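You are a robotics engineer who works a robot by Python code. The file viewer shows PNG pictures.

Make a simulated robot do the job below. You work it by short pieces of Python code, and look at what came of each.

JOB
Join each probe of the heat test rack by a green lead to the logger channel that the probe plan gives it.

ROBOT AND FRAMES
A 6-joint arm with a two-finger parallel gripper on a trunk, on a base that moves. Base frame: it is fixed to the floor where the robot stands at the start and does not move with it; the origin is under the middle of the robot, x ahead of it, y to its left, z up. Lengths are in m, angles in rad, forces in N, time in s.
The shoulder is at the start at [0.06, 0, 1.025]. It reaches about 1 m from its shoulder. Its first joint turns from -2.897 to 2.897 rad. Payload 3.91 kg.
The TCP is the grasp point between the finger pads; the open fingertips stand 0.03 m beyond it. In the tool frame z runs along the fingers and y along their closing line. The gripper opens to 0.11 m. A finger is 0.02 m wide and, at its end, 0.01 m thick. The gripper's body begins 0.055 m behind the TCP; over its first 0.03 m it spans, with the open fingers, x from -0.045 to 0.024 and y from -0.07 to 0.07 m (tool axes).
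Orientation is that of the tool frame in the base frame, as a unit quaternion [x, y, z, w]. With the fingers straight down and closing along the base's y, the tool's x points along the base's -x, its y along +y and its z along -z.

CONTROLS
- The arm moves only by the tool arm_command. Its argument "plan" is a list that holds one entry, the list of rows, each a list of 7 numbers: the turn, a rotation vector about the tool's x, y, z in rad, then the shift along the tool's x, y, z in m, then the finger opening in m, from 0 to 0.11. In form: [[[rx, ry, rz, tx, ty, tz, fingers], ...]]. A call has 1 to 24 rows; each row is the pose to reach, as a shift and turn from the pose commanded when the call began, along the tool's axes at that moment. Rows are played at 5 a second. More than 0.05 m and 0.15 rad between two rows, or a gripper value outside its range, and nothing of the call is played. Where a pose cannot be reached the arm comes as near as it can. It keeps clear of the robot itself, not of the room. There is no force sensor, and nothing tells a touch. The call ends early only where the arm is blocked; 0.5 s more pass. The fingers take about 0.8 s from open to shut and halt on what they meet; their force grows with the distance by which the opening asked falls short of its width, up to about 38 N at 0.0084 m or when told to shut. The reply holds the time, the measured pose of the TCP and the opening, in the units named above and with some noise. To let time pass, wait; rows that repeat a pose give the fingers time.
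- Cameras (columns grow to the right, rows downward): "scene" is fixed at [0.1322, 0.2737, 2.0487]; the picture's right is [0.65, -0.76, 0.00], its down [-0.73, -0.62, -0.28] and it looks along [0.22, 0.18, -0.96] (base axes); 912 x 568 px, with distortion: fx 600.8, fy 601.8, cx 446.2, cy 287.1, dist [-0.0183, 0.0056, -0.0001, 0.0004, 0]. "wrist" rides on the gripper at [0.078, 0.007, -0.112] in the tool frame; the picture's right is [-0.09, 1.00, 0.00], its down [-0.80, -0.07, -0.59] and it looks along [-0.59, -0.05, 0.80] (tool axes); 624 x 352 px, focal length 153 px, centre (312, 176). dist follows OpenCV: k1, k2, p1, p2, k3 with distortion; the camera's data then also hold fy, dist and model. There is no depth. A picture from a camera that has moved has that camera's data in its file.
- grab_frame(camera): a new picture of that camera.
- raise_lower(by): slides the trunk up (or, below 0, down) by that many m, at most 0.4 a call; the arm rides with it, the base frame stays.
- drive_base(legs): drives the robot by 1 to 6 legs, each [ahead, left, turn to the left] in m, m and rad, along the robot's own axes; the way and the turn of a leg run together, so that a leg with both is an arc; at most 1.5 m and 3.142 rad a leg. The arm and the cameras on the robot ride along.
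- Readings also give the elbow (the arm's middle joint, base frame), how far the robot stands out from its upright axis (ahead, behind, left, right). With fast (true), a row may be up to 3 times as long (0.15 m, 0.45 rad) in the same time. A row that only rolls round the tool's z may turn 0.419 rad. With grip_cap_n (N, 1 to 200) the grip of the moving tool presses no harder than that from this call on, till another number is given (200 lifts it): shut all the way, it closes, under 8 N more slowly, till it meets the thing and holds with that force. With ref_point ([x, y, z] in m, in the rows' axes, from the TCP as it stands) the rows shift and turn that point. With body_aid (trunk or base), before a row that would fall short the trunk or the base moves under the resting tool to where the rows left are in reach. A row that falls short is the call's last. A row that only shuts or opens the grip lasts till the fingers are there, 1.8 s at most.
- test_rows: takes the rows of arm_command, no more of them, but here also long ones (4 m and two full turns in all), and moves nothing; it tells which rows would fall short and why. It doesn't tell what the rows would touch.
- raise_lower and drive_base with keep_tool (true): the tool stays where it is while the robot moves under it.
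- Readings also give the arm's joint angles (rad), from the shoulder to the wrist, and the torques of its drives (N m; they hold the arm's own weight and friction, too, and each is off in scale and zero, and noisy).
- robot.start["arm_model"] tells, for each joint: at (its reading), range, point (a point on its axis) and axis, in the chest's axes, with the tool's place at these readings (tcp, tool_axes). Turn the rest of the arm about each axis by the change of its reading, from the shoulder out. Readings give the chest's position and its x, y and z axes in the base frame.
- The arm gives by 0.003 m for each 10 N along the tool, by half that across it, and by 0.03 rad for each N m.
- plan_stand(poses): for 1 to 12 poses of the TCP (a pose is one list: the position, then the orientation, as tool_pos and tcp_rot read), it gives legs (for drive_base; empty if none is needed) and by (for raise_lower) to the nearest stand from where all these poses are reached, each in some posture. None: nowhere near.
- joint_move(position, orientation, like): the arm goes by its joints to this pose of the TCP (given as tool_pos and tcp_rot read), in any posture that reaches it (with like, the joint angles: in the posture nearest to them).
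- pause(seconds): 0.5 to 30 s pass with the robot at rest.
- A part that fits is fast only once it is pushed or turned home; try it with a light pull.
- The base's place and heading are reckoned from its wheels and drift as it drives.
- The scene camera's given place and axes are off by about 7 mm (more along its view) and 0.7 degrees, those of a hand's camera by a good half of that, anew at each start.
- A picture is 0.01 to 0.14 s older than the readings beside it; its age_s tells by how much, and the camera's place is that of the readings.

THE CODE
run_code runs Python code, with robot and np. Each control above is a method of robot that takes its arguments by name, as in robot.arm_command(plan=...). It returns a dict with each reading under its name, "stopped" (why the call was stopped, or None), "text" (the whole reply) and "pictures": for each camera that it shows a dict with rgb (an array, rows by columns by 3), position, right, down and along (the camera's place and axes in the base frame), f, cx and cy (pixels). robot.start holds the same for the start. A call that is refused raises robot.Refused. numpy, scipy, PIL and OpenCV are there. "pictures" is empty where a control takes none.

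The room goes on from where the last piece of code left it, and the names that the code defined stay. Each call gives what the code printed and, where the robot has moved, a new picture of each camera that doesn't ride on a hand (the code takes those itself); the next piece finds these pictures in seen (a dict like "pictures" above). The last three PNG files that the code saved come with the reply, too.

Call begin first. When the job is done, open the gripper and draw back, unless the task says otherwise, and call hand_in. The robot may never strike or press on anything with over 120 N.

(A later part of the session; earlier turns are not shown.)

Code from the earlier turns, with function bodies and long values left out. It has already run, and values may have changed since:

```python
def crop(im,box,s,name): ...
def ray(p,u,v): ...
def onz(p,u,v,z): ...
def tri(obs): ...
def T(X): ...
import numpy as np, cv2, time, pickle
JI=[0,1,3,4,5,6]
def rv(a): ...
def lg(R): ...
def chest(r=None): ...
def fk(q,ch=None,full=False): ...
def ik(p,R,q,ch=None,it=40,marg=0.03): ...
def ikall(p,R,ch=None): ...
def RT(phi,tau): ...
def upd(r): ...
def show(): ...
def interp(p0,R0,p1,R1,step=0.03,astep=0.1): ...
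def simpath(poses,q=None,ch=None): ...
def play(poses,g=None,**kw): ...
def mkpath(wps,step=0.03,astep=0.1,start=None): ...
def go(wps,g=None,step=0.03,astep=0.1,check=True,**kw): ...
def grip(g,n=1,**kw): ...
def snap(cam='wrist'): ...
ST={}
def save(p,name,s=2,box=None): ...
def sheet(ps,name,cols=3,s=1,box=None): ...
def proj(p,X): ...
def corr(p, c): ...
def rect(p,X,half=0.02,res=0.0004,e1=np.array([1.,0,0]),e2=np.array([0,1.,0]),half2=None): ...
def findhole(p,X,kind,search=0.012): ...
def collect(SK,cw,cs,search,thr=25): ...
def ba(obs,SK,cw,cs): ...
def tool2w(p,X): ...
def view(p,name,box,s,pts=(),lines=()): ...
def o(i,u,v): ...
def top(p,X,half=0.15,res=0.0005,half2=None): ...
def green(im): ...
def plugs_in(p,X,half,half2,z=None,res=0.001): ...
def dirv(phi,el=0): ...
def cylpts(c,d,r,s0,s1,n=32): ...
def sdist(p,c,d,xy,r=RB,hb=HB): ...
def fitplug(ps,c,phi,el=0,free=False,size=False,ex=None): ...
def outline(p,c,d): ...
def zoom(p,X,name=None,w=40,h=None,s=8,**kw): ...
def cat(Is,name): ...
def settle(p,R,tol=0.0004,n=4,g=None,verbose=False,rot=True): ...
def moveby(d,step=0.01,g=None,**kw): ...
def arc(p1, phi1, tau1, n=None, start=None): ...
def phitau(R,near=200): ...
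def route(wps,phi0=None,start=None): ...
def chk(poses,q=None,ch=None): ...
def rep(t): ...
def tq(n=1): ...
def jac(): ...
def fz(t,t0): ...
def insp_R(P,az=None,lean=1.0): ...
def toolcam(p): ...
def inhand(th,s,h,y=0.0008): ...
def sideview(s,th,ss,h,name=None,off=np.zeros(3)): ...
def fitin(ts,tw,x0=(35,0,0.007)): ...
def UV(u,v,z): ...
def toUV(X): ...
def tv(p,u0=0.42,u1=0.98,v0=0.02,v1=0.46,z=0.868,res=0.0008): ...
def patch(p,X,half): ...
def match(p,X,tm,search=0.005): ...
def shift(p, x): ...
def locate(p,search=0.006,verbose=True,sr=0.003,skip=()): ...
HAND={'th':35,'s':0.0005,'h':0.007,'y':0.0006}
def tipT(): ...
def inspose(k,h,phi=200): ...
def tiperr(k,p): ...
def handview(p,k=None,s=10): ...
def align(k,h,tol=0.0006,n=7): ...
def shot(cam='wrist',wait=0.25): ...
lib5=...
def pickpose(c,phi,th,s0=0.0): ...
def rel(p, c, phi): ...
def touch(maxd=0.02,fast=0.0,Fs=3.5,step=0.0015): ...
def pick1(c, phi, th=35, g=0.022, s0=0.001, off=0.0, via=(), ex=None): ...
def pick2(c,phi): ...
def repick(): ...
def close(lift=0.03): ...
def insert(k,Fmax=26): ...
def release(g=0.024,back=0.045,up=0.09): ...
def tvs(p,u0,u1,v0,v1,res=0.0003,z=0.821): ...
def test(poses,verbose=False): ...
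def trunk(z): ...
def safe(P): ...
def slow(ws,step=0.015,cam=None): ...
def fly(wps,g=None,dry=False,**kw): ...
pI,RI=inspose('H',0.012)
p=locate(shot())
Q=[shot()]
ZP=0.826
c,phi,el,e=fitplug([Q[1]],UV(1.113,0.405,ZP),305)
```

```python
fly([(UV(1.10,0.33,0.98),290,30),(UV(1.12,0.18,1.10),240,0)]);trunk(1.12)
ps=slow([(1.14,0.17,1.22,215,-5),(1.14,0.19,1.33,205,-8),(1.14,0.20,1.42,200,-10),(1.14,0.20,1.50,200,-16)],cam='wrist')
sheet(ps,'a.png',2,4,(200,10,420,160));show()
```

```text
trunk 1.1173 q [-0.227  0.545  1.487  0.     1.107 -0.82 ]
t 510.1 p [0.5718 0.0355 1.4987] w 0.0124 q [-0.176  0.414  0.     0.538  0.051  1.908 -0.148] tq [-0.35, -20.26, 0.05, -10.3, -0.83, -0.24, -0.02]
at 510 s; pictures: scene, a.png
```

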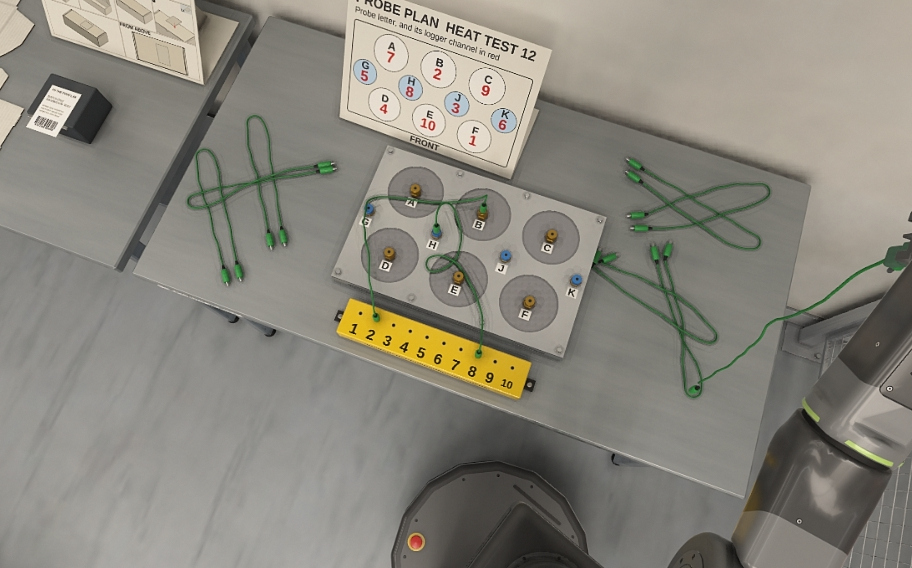

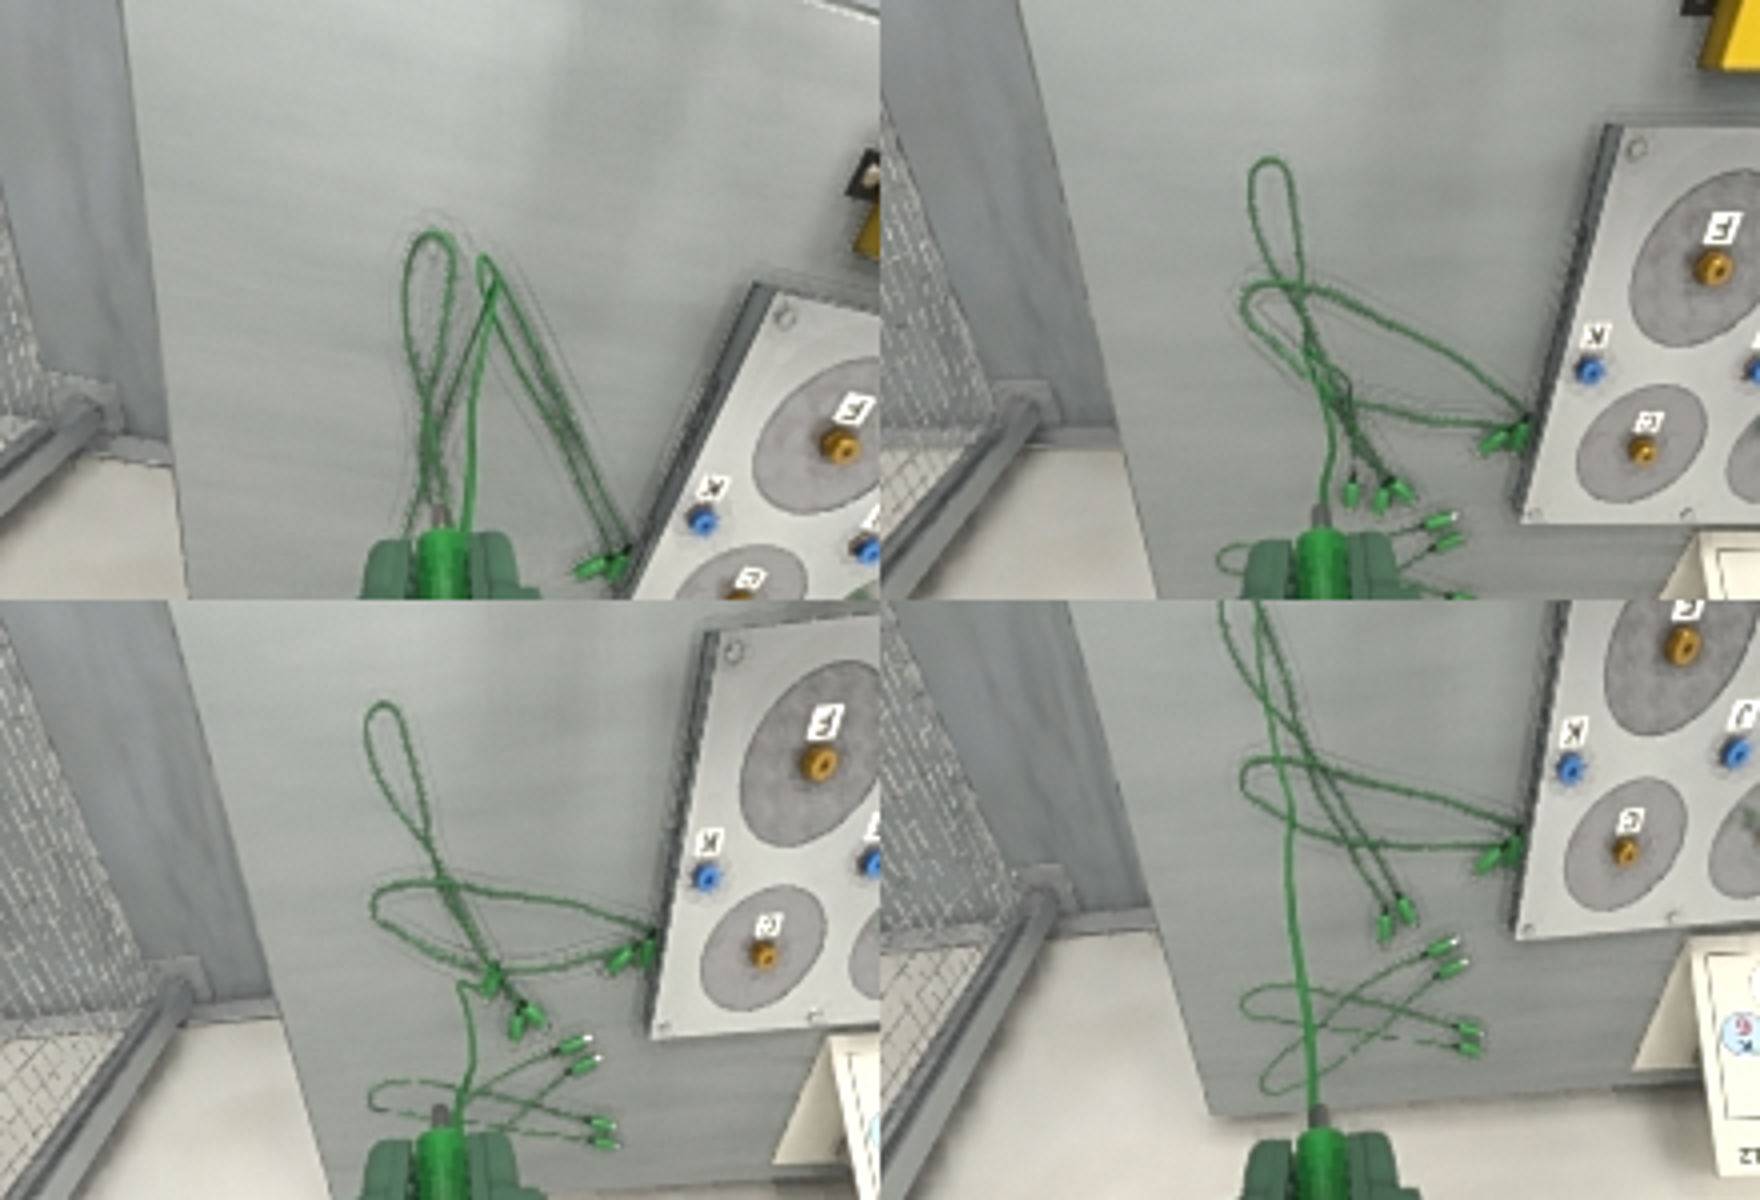

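```python
slow([(1.125,0.10,1.46,200,-12)]);upd(robot.pause(seconds=4));ps=[shot('scene')]
pI,RI=inspose('J',0.012)
play(mkpath([(UV(1.115,0.10,1.42),RT(200,-12))],step=0.01))
ps+=slow([(1.0,0.11,1.375,205,-12),(0.86,0.14,1.29,210,-18),(0.75,0.19,1.17,210,-25),(0.71,0.24,1.05,205,-33)],step=0.02,cam='scene')
fly([(pI+[0,0,0.06],200,-HAND['th']),(pI,200,-HAND['th'])]);ps.append(shot('scene'))
sheet([tv(p,0.7,1.3,-0.04,0.4,0.822,0.0012) for p in ps],'a.png',3,1)
p=locate(shot());print(tiperr('J',p)[1]);cat([handview(p,'J',6),view(p,None,(112,10,512,200),2.3)],'c.png')
```

```text
loc n=9/9 med=0.04 corr(mm) [ 0.8 -0.4  0.1] rot [-0.4 -0.9  0.9] sd [0.04 0.04 0.07]
[-0.3999  3.2375 12.239 ]
at 533 s; pictures: scene, a.png, c.png
```

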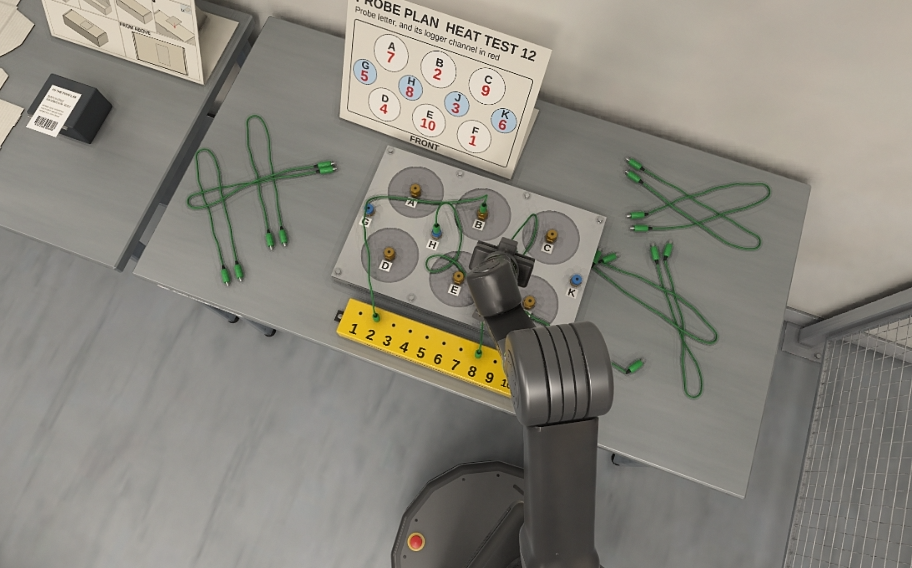

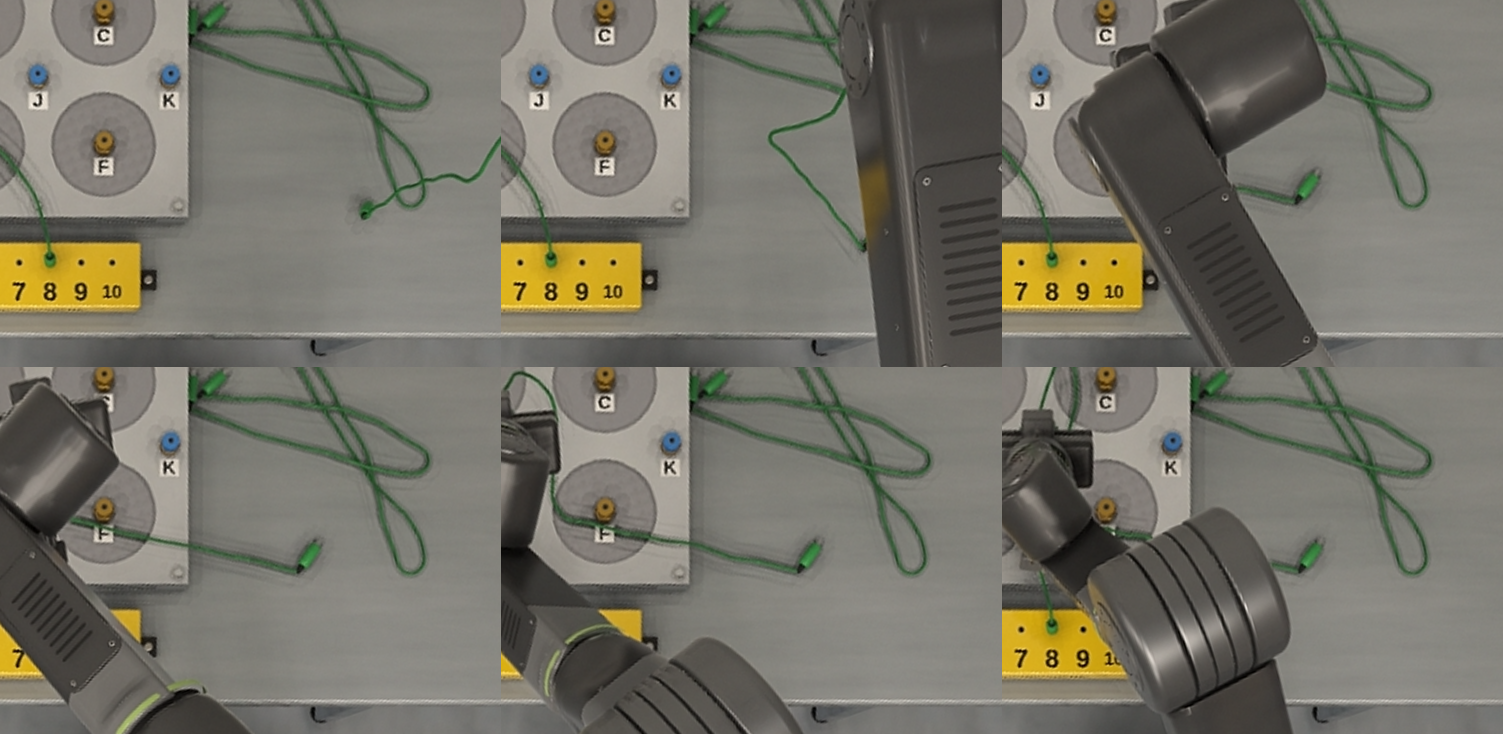

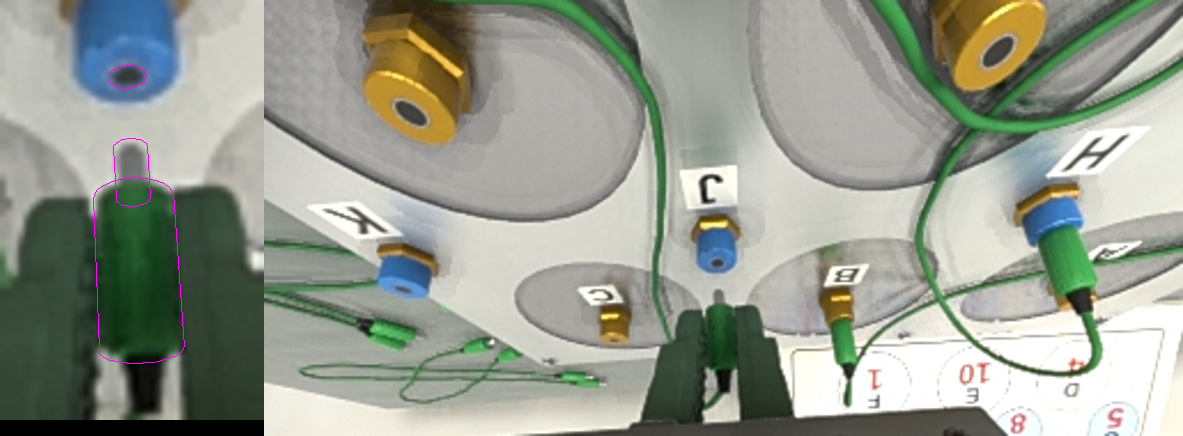

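```python
insert('J');release()
fly([(UV(0.80,0.20,1.10),200,-20)]);s=shot('scene');pl=plugs_in(s,UV(1.08,0.16,0),0.08,0.08);print(pl)
c,phi,_=pl[0];c[2]=ZP;print(toUV(c))
for th in (37,45):
  for dz in (0,-0.1,-0.2):
    ch=(chest()[0]+[0,0,dz],chest()[1]);print(th,dz,[q[JI].round(2) for q in ikall(*pickpose(c,phi,th),ch)])
```

```text
loc n=9/9 med=0.05 corr(mm) [ 0.8 -0.4  0.1] rot [-0.4 -0.9  0.9] sd [0.04 0.04 0.07]
  align [-0.4  3.2 12.2]
  align [-0.1  0.5  2.4]
  push [(0.0, -0.2, 0.7, 0.3), (-0.1, 0.7, -0.9, 3.1), (-0.1, 0.8, -2.2, 5.1), (-0.1, 0.8, -3.5, 7.6), (-0.1, 0.8, -4.4, 8.9), (-0.1, 0.7, -5.3, 12.0), (-0.1, 0.7, -6.2, 15.0), (-0.1, 0.6, -9.2, 12.0), (-0.1, 0.5, -10.1, 13.2), (-0.1, 0.5, -10.1, 17.4)]
  pull [5.3, 1.1, -2.5, -7.4] tip [-0.1  0.5 -9.9]
[(array([0.523 , 0.0932, 0.826 ]), np.float64(-15.898658194635537), np.float64(373.0))]
[1.0686 0.1727 0.826 ]
37 0 [array([-0.28,  1.19,  2.08, -2.63,  1.04,  0.08])]
37 -0.1 [array([-0.29,  0.89,  2.18, -2.54,  0.86, -0.05]), array([-0.54,  0.84,  1.92,  1.13, -0.7 ,  2.7 ])]
37 -0.2 [array([-0.32,  0.58,  2.2 , -2.3 ,  0.65, -0.34]), array([-0.47,  0.52,  1.9 ,  1.49, -0.58,  2.18])]
45 0 [array([-0.24,  1.12,  2.06, -2.64,  0.81,  0.03]), array([-0.52,  1.07,  1.83,  1.01, -0.64,  2.86])]
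45 -0.1 [array([-0.26,  0.82,  2.14, -2.49,  0.63, -0.15]), array([-0.46,  0.77,  1.87,  1.33, -0.51,  2.41])]
45 -0.2 [array([-0.32,  0.53,  2.16, -2.08,  0.47, -0.56]), array([-0.36,  0.48,  1.85,  1.85, -0.45,  1.74])]
at 555 s; pictures: scene, c.png, b.png
```

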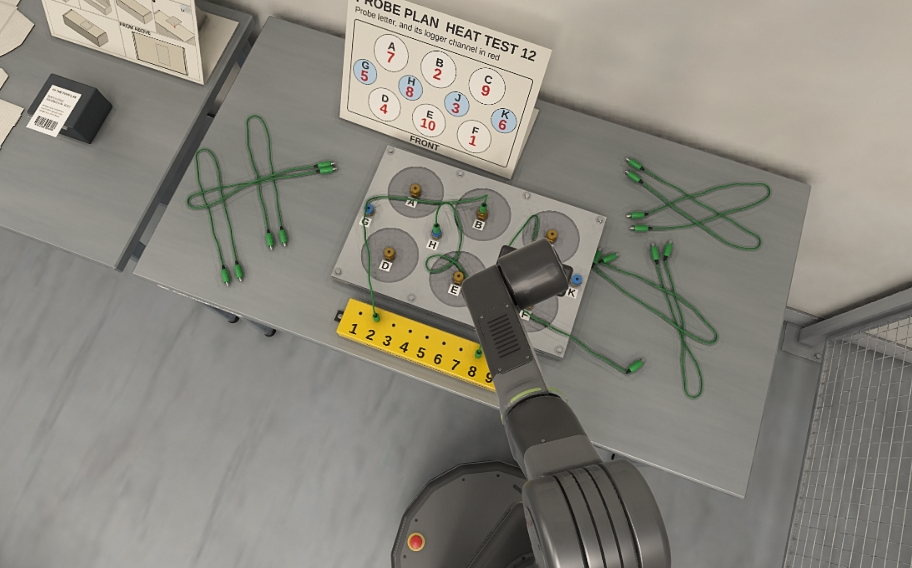

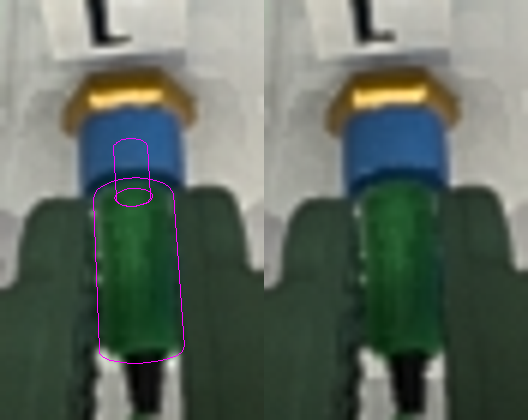

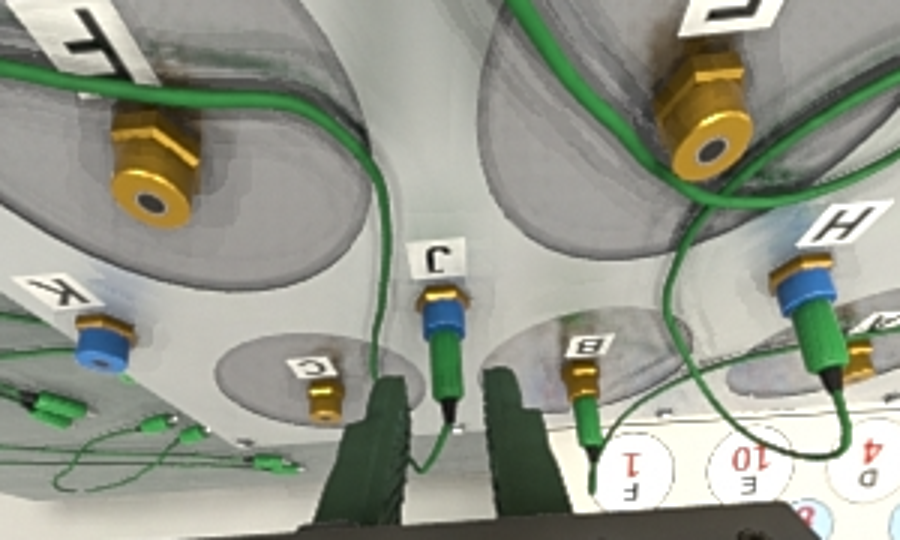

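```python
trunk(1.0)
pick1(c,phi+360,th=37,via=[(UV(1.02,0.17,1.05),290,10)])
```

```text
trunk 1.0028 q [-0.918  0.41   1.412 -0.222  1.03   0.658]
  seen [0.524 0.095 0.826] 344.2 rms 0.09 moved [1.  1.8 0. ]
  touch [0.0, -0.2, -0.2, 0.5, 3.8] c1z 0.8213
  at touch: along,side,up [-0.4 -0.4  7.8] dphi -0.3 rms 0.11
at 572 s; pictures: scene, a.png
```

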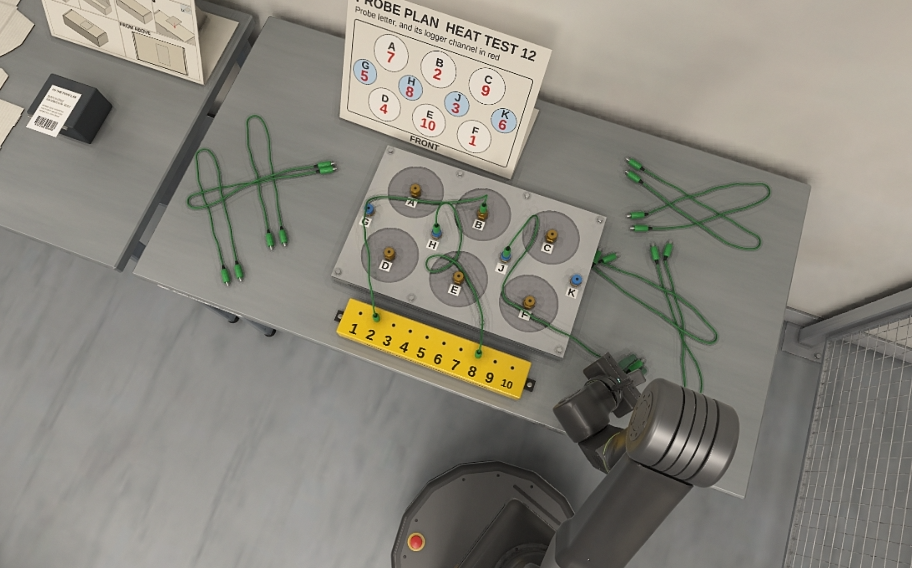

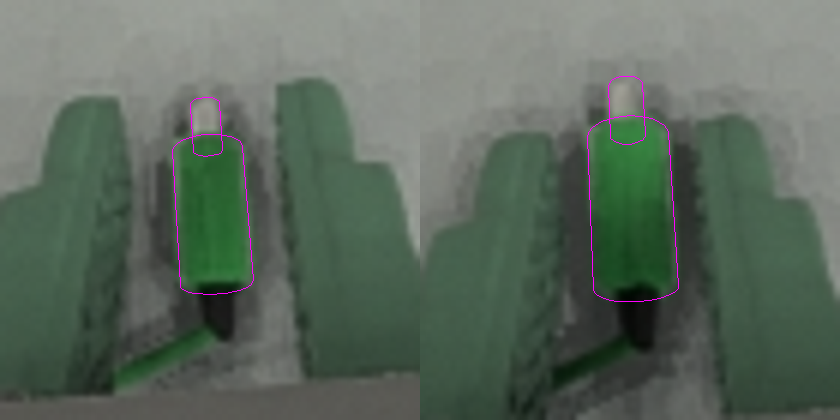

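```python
repick();close();pI,RI=inspose(3,0.012)
fly([(UV(1.05,0.16,0.97),None,35),(UV(0.95,0.18,1.12),280,0),(UV(0.76,0.18,1.20),220,-20),(UV(0.62,0.12,1.10),205,-30),(pI+[0,0,0.08],200,-HAND['th']),(pI,200,-HAND['th'])])
p=locate(shot());print(tiperr(3,p)[1]);cat([handview(p,3,6),view(p,None,(112,10,512,200),2.3)],'c.png')
```

```text
touch [0.1, -0.6, 0.7, 4.3] c1z 0.8198
  at touch: along,side,up [ 0.1 -1.   7.8] dphi 0.3 rms 0.11
  width 0.0126 0.0126 {'th': np.float64(37.054243392249205), 's': np.float64(6.58975990514932e-05), 'h': 0.0078, 'y': 0.0005}
  loc n=19/19 med=0.07 corr(mm) [ 0.2  0.4 -0.6] rot [-2.7 -1.5  0.7] sd [0.09 0.04 0.09]
[-0.7064  3.1666 13.0728]
at 592 s; pictures: scene, a.png, b.png, c.png
```

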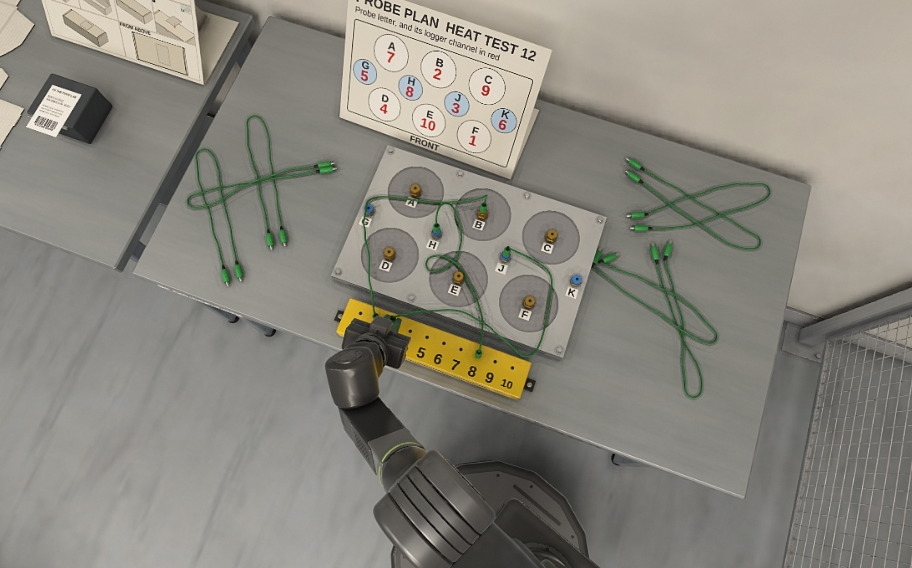

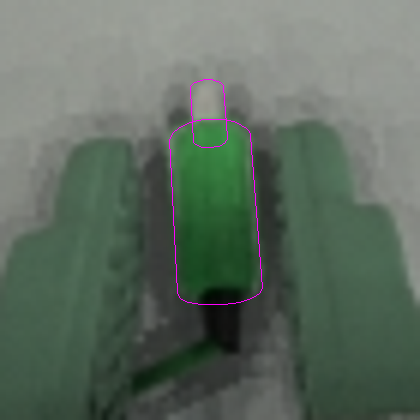

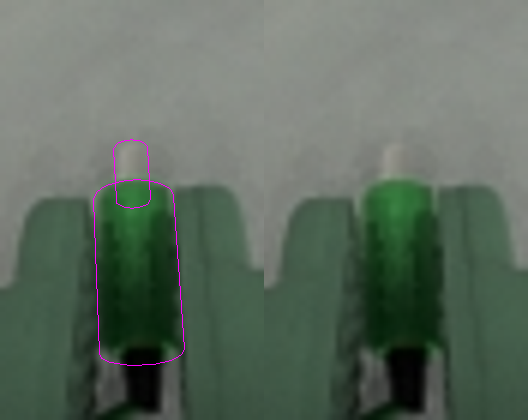

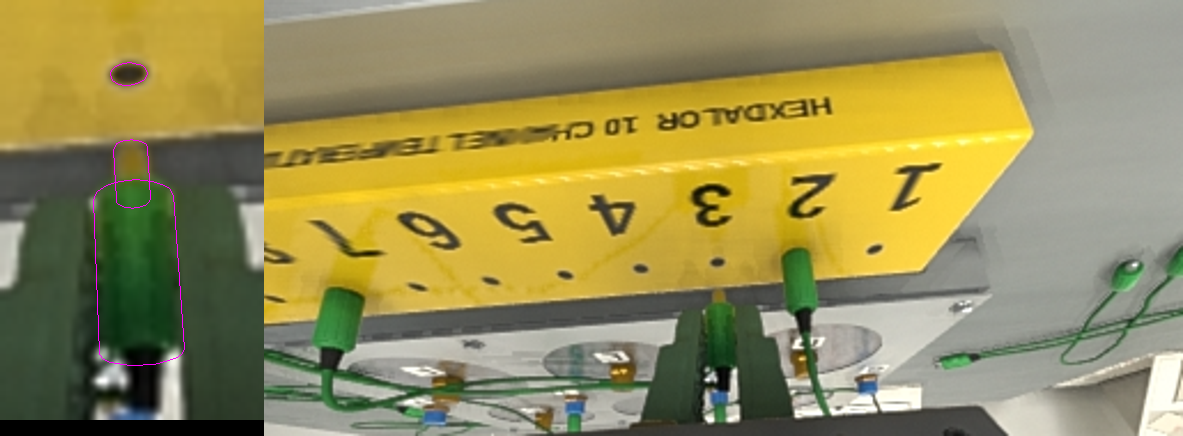

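```python
insert(3);release(g=0.022)
fly([(UV(0.66,0.10,1.10),200,-10)]);trunk(1.10)
fly([(UV(0.95,0.2,1.10),200,-5),(UV(1.08,0.43,0.95),200,8)],g=0.11);Q=[shot()]
save(tvs(Q[0],0.91,1.25,0.25,0.50,0.0003),'a.png',1)
```

```text
loc n=19/19 med=0.07 corr(mm) [ 0.2  0.4 -0.6] rot [-2.7 -1.5  0.8] sd [0.09 0.04 0.08]
  align [-0.7  3.2 13.1]
  align [ 0.3 -0.3  4.3]
  push [(1.2, -0.2, 1.4, -0.7), (-0.1, -0.3, -0.4, 3.3), (-0.1, -0.3, -2.3, 5.7), (-0.1, -0.2, -3.4, 8.4), (-0.1, -0.3, -4.4, 11.0), (-0.1, -0.3, -5.3, 13.6), (-0.1, -0.2, -7.9, 11.1), (-0.1, -0.2, -9.3, 13.3), (-0.1, -0.2, -9.4, 19.0)]
  pull [0.2, -4.1] tip [-0.1 -0.2 -9.4]
trunk 1.0962 q [-1.223  0.543  1.461 -0.15   1.026  0.948]
at 620 s; pictures: scene, c.png, b.png, a.png
```

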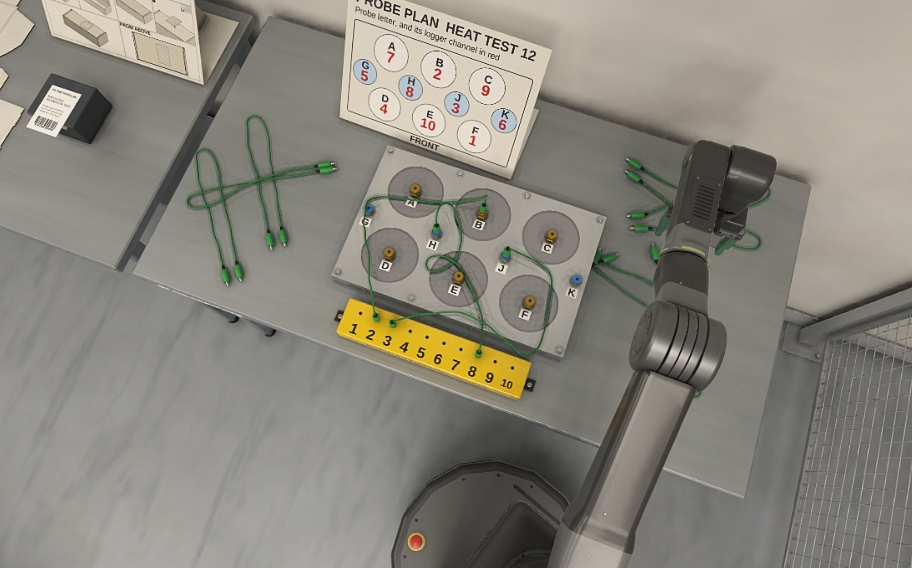

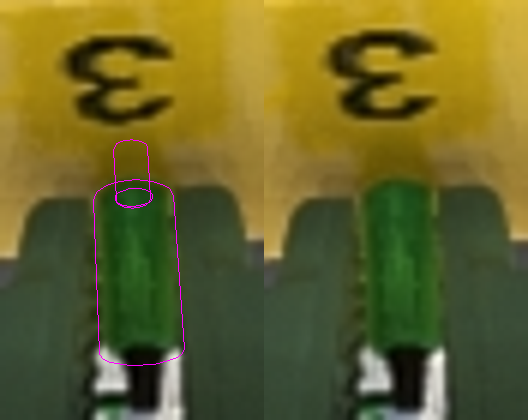

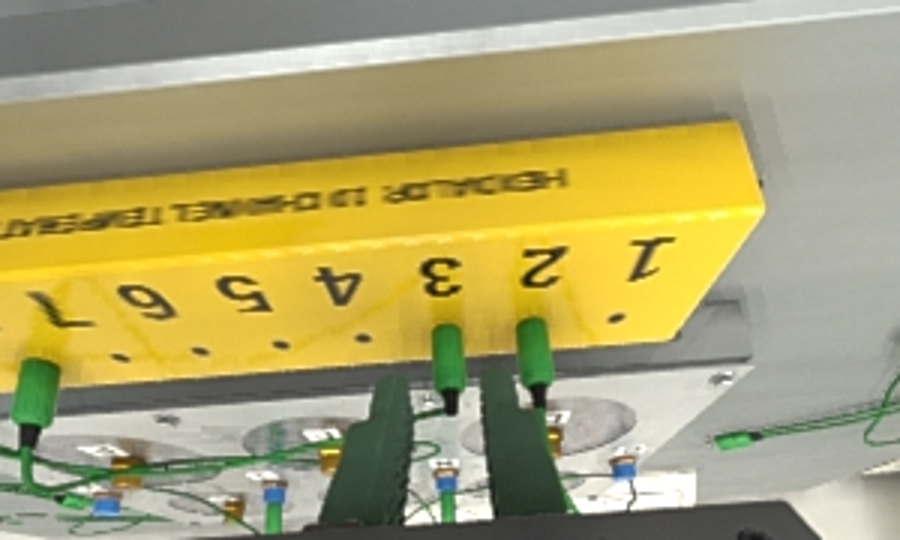

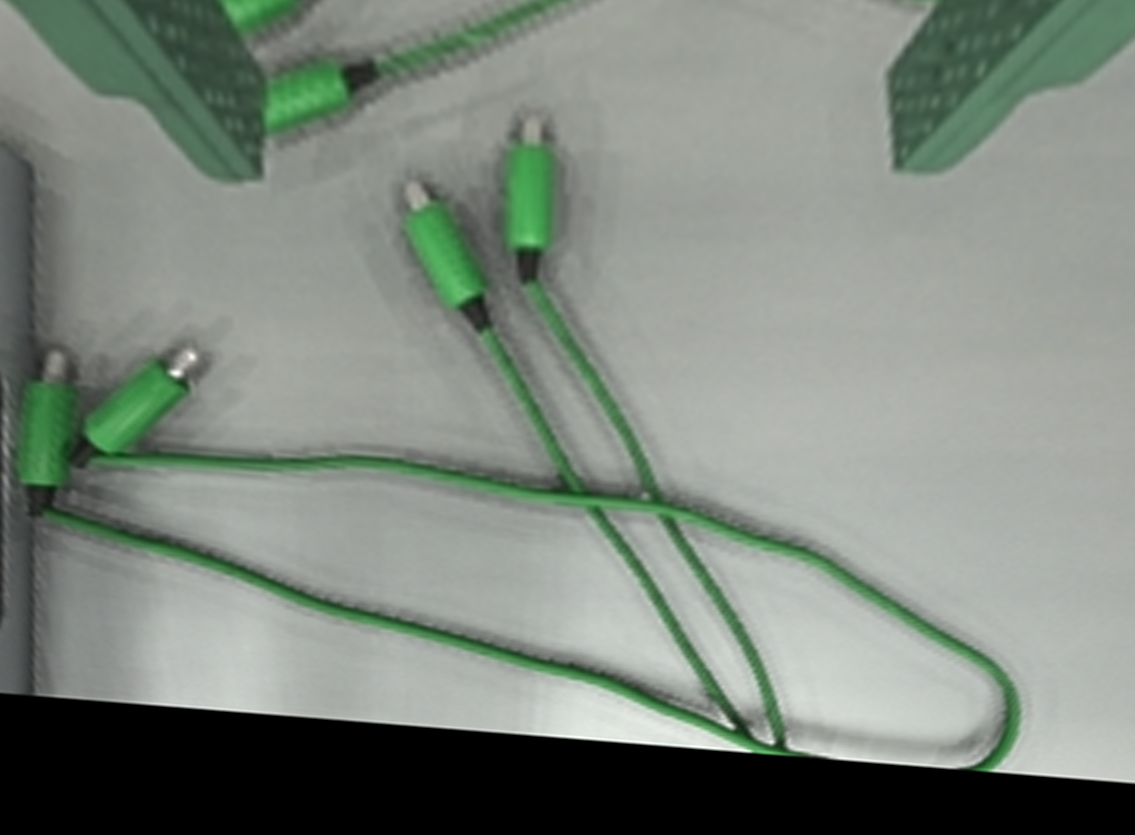

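```python
def cablepinch(X,phi,g=0.02,via=(),tau=0,ztab=0.820):
    R=RT(phi,tau);low=np.array([-0.01 if tau>0 else 0.01 if tau<0 else 0,0,0.03]);pk=np.array([X[0],X[1],ztab])-R@low
    fly(list(via)+[(pk+[0,0,0.08],phi,tau),(pk+[0,0,0.02],phi,tau)],g=g);grip(g,2);pa=shot()
    touch(0.02,fast=0.012);pb=shot();grip(0.001,1);grip(0.001,2);print('width',ST['r']['width']);moveby([0,0,0.008]);pc=shot()
    cat([view(p,None,(262,100,362,190),5) for p in (pa,pb,pc)],'a.png')
cablepinch(UV(0.995,0.362,0),109.4,via=[(UV(1.03,0.36,1.0),150,0)])
```

```text
touch [0.8, 0.1, -0.0, 0.9, 0.3, 0.9, 3.8] c1z 0.8196
width 0.0017
at 635 s; pictures: scene, a.png
```

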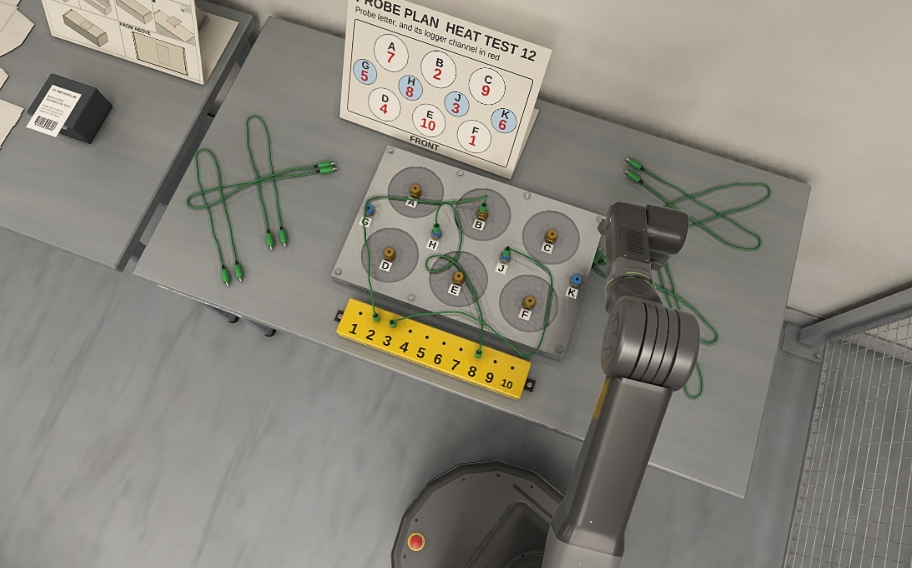

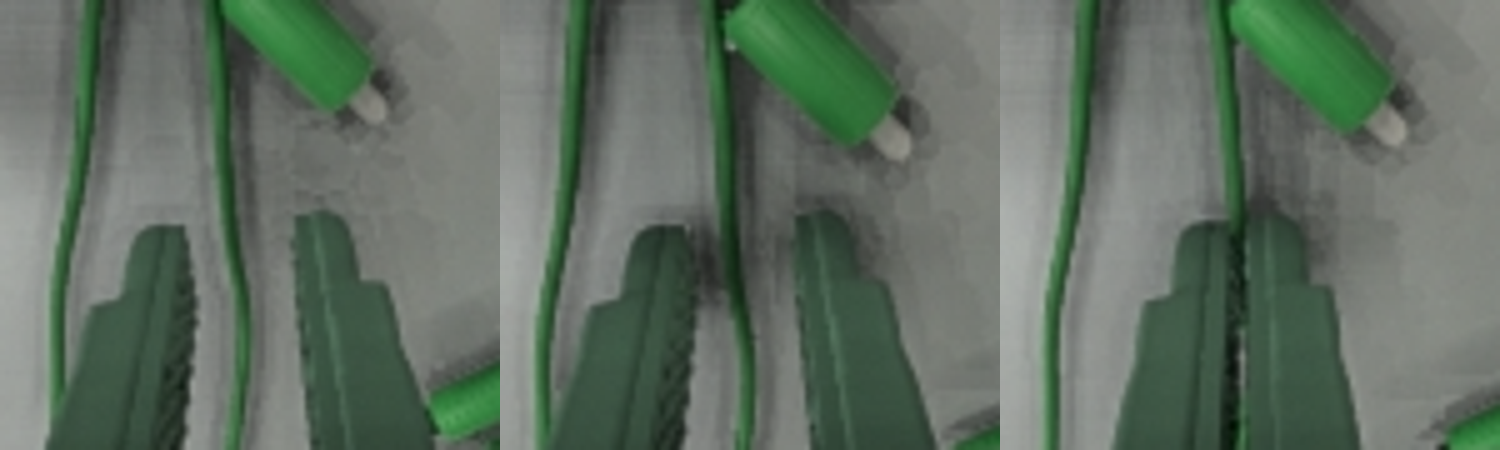

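```python
slow([(1.02,0.355,0.875,109.4,0),(1.04,0.32,0.93,109.4,0),(1.06,0.22,0.93,109.4,0),(1.075,0.21,0.875,109.4,0),(1.11,0.21,0.858,109.4,0)],step=0.012)
pa=shot();grip(0.02,3);moveby([0,0,0.05]);fly([(UV(1.13,0.22,0.98),110,10)],g=0.06);upd(robot.pause(seconds=1));p=shot();s=shot('scene')
cat([view(q,None,(162,0,462,190),3) for q in (pa,p)],'a.png');pl=plugs_in(p,UV(1.04,0.21,0),0.07,0.07);print([(toUV(a),b,c) for a,b,c in pl])
```

```text
[(array([1.0334, 0.2333, 0.826 ]), np.float64(55.62749678007155), np.float64(355.0))]
at 647 s; pictures: scene, a.png
```

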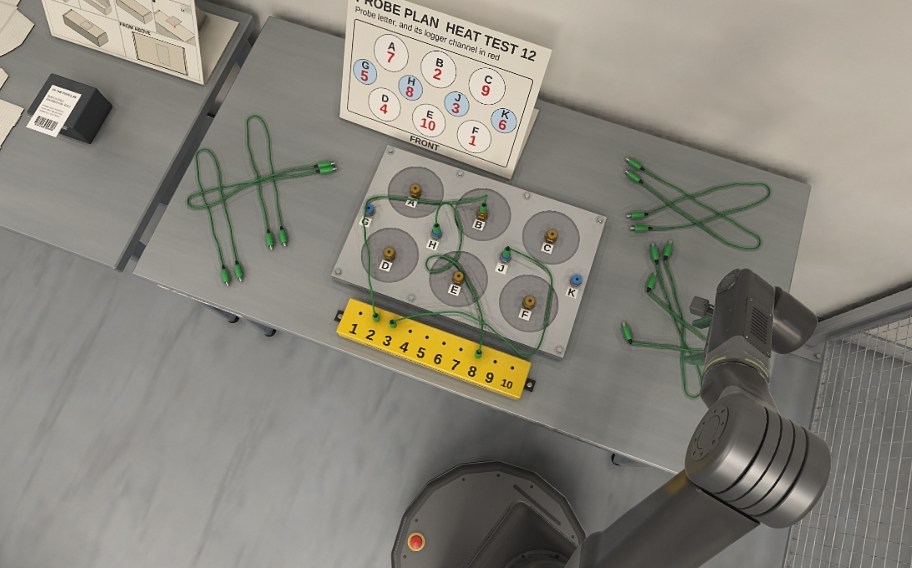

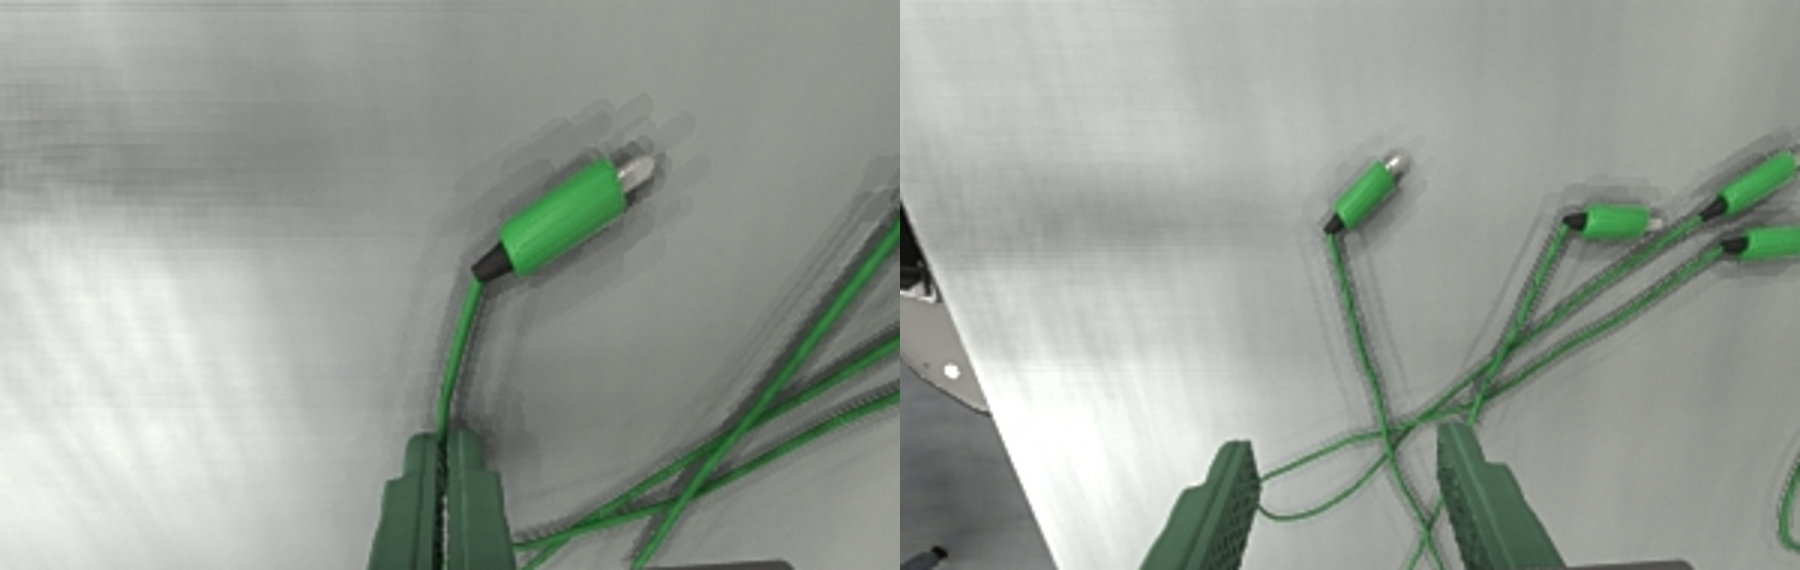

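```python
c,phi,el,e=fitplug([p],pl[0][0],pl[0][1]);print(toUV(c),phi,e)
for dz in (0,-0.1,-0.2):
    ch=(chest()[0]+[0,0,dz],chest()[1]);print(dz,[q[JI].round(2) for q in ikall(*pickpose(c,phi,37),ch)])
trunk(1.02)
pick1(c,phi,th=37,via=[(UV(1.07,0.20,0.98),85,35)])
```

```text
[1.033 0.234 0.826] 54.5871107468246 0.06778073062336691
0 [array([0.04, 1.08, 1.63, 1.79, 0.76, 0.53])]
-0.1 [array([0.01, 0.82, 1.68, 1.59, 0.71, 0.84]), array([-0.07,  0.87,  2.  , -1.08, -0.77, -2.84])]
-0.2 [array([-0.04,  0.58,  1.67,  1.33,  0.71,  1.22]), array([-0.03,  0.63,  2.  , -1.38, -0.71, -2.49])]
trunk 1.0222 q [-0.15   0.681  1.311  0.18   1.187  1.299]
  seen [0.5702 0.1472 0.826 ] 54.4 rms 0.13 moved [ 1.2 -0.1  0. ]
  touch [0.4, 0.6, 0.1, 0.2, 0.9, 3.5] c1z 0.8206
  at touch: along,side,up [-0.2  0.1  7.8] dphi 1.0 rms 0.11
at 660 s; pictures: scene, a.png
```

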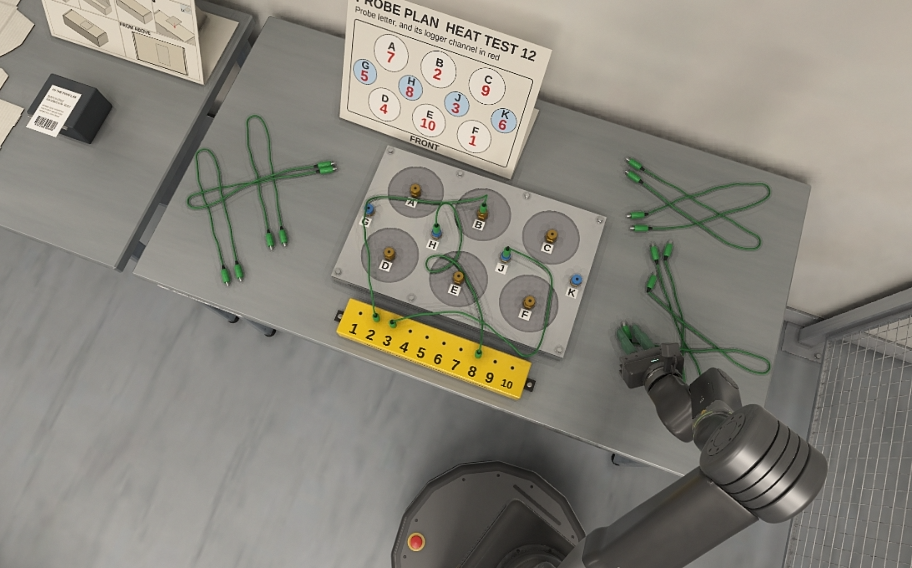

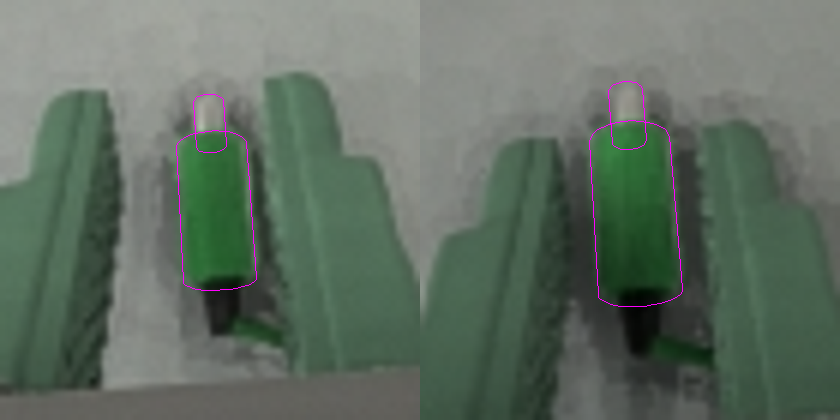

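```python
lib5=lib5.replace("g=0.022,s0=0.001","g=0.022,s0=0.0017");open('lib5.py','w').write(lib5);exec(lib5)
close()
fly([(UV(1.06,0.23,0.97),75,35),(UV(1.15,0.22,1.10),140,0)]);trunk(1.12)
ps=slow([(1.15,0.24,1.22,170,-5),(1.10,0.27,1.36,190,-10),(1.08,0.24,1.49,200,-18)],cam='wrist');upd(robot.pause(seconds=2))
sheet(ps,'a.png',3,2.8,(200,0,420,160))
```

```text
width 0.0122 0.0122 {'th': np.float64(36.634694760191124), 's': np.float64(-0.0001778344082323928), 'h': 0.0078, 'y': 0.0005}
trunk 1.1197 q [-0.182  0.644  1.335  0.002  1.161  0.881]
at 680 s; pictures: scene, b.png, a.png
```

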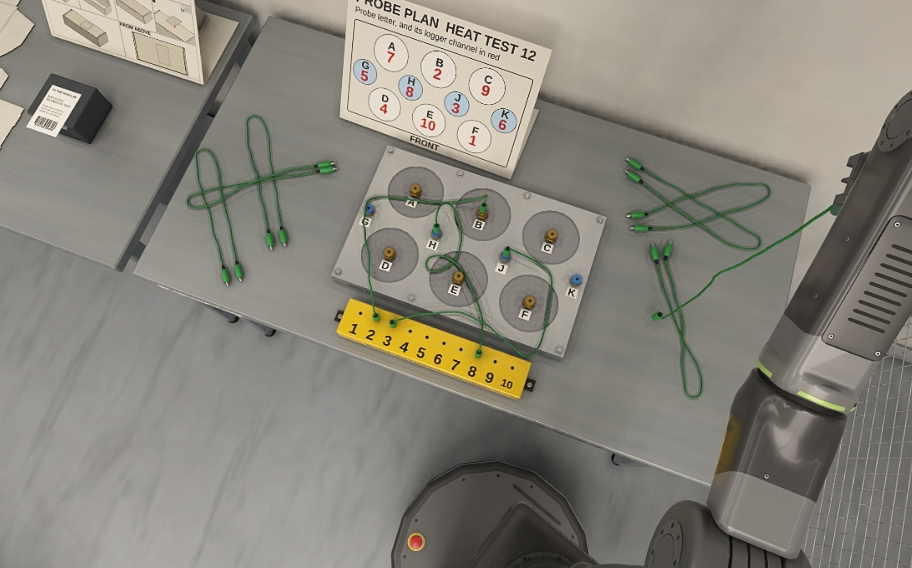

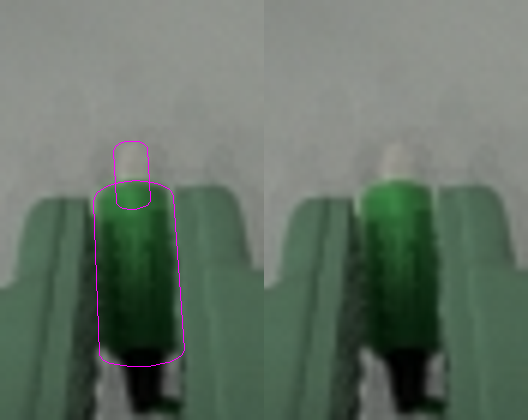

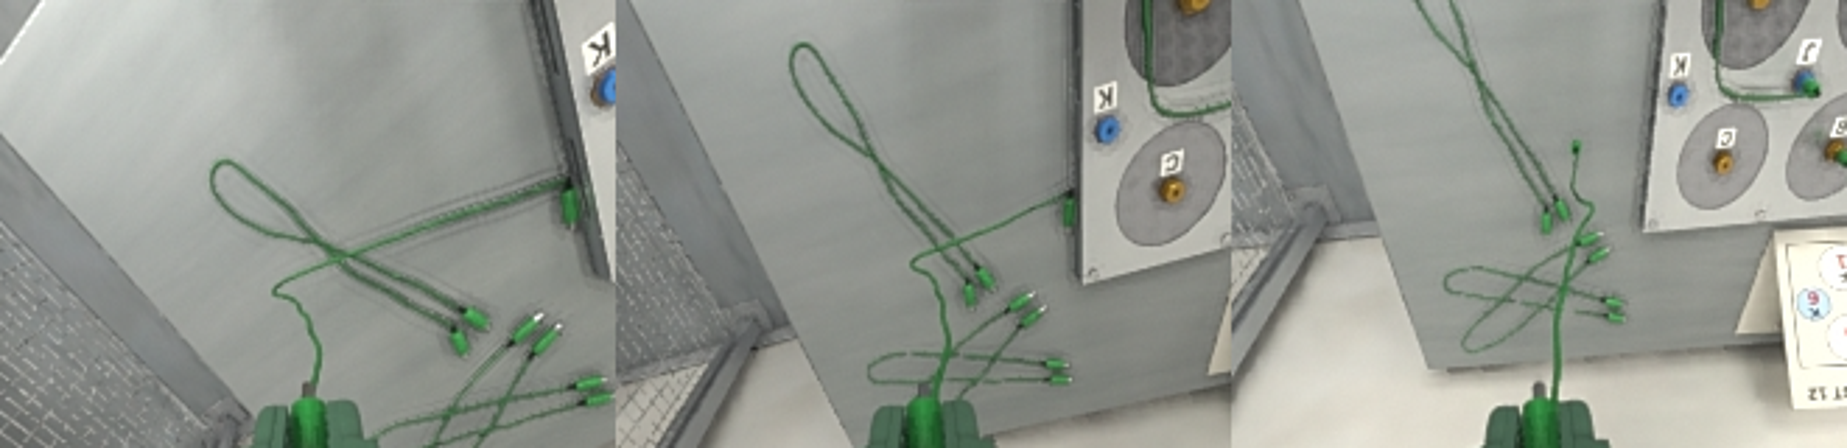

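```python
def hover(k,phi=200,via=()):
    pI,RI=inspose(k,0.012,phi);fly(list(via)+[(pI+[0,0,0.06],phi,-HAND['th']),(pI,phi,-HAND['th'])])
    p=locate(shot());print(tiperr(k,p)[1]);cat([handview(p,k,6),view(p,None,(112,10,512,200),2.3)],'c.png')
slow([(1.13,0.10,1.46,200,-12)]);upd(robot.pause(seconds=4))
play(mkpath([(UV(1.12,0.10,1.42),RT(200,-12))],step=0.01))
slow([(1.01,0.11,1.37,205,-12),(0.87,0.13,1.28,210,-18),(0.75,0.16,1.16,210,-25),(0.68,0.19,1.05,205,-33)],step=0.02)
hover('E');save(tv(shot('scene'),0.6,1.3,-0.04,0.44,0.84,0.001),'a.png',1)
```

```text
loc n=10/10 med=0.05 corr(mm) [ 1.  -0.1  0.2] rot [ 0.4 -2.5  1. ] sd [0.07 0.07 0.06]
[-1.8443  0.8184 13.939 ]
at 703 s; pictures: scene, c.png, a.png
```

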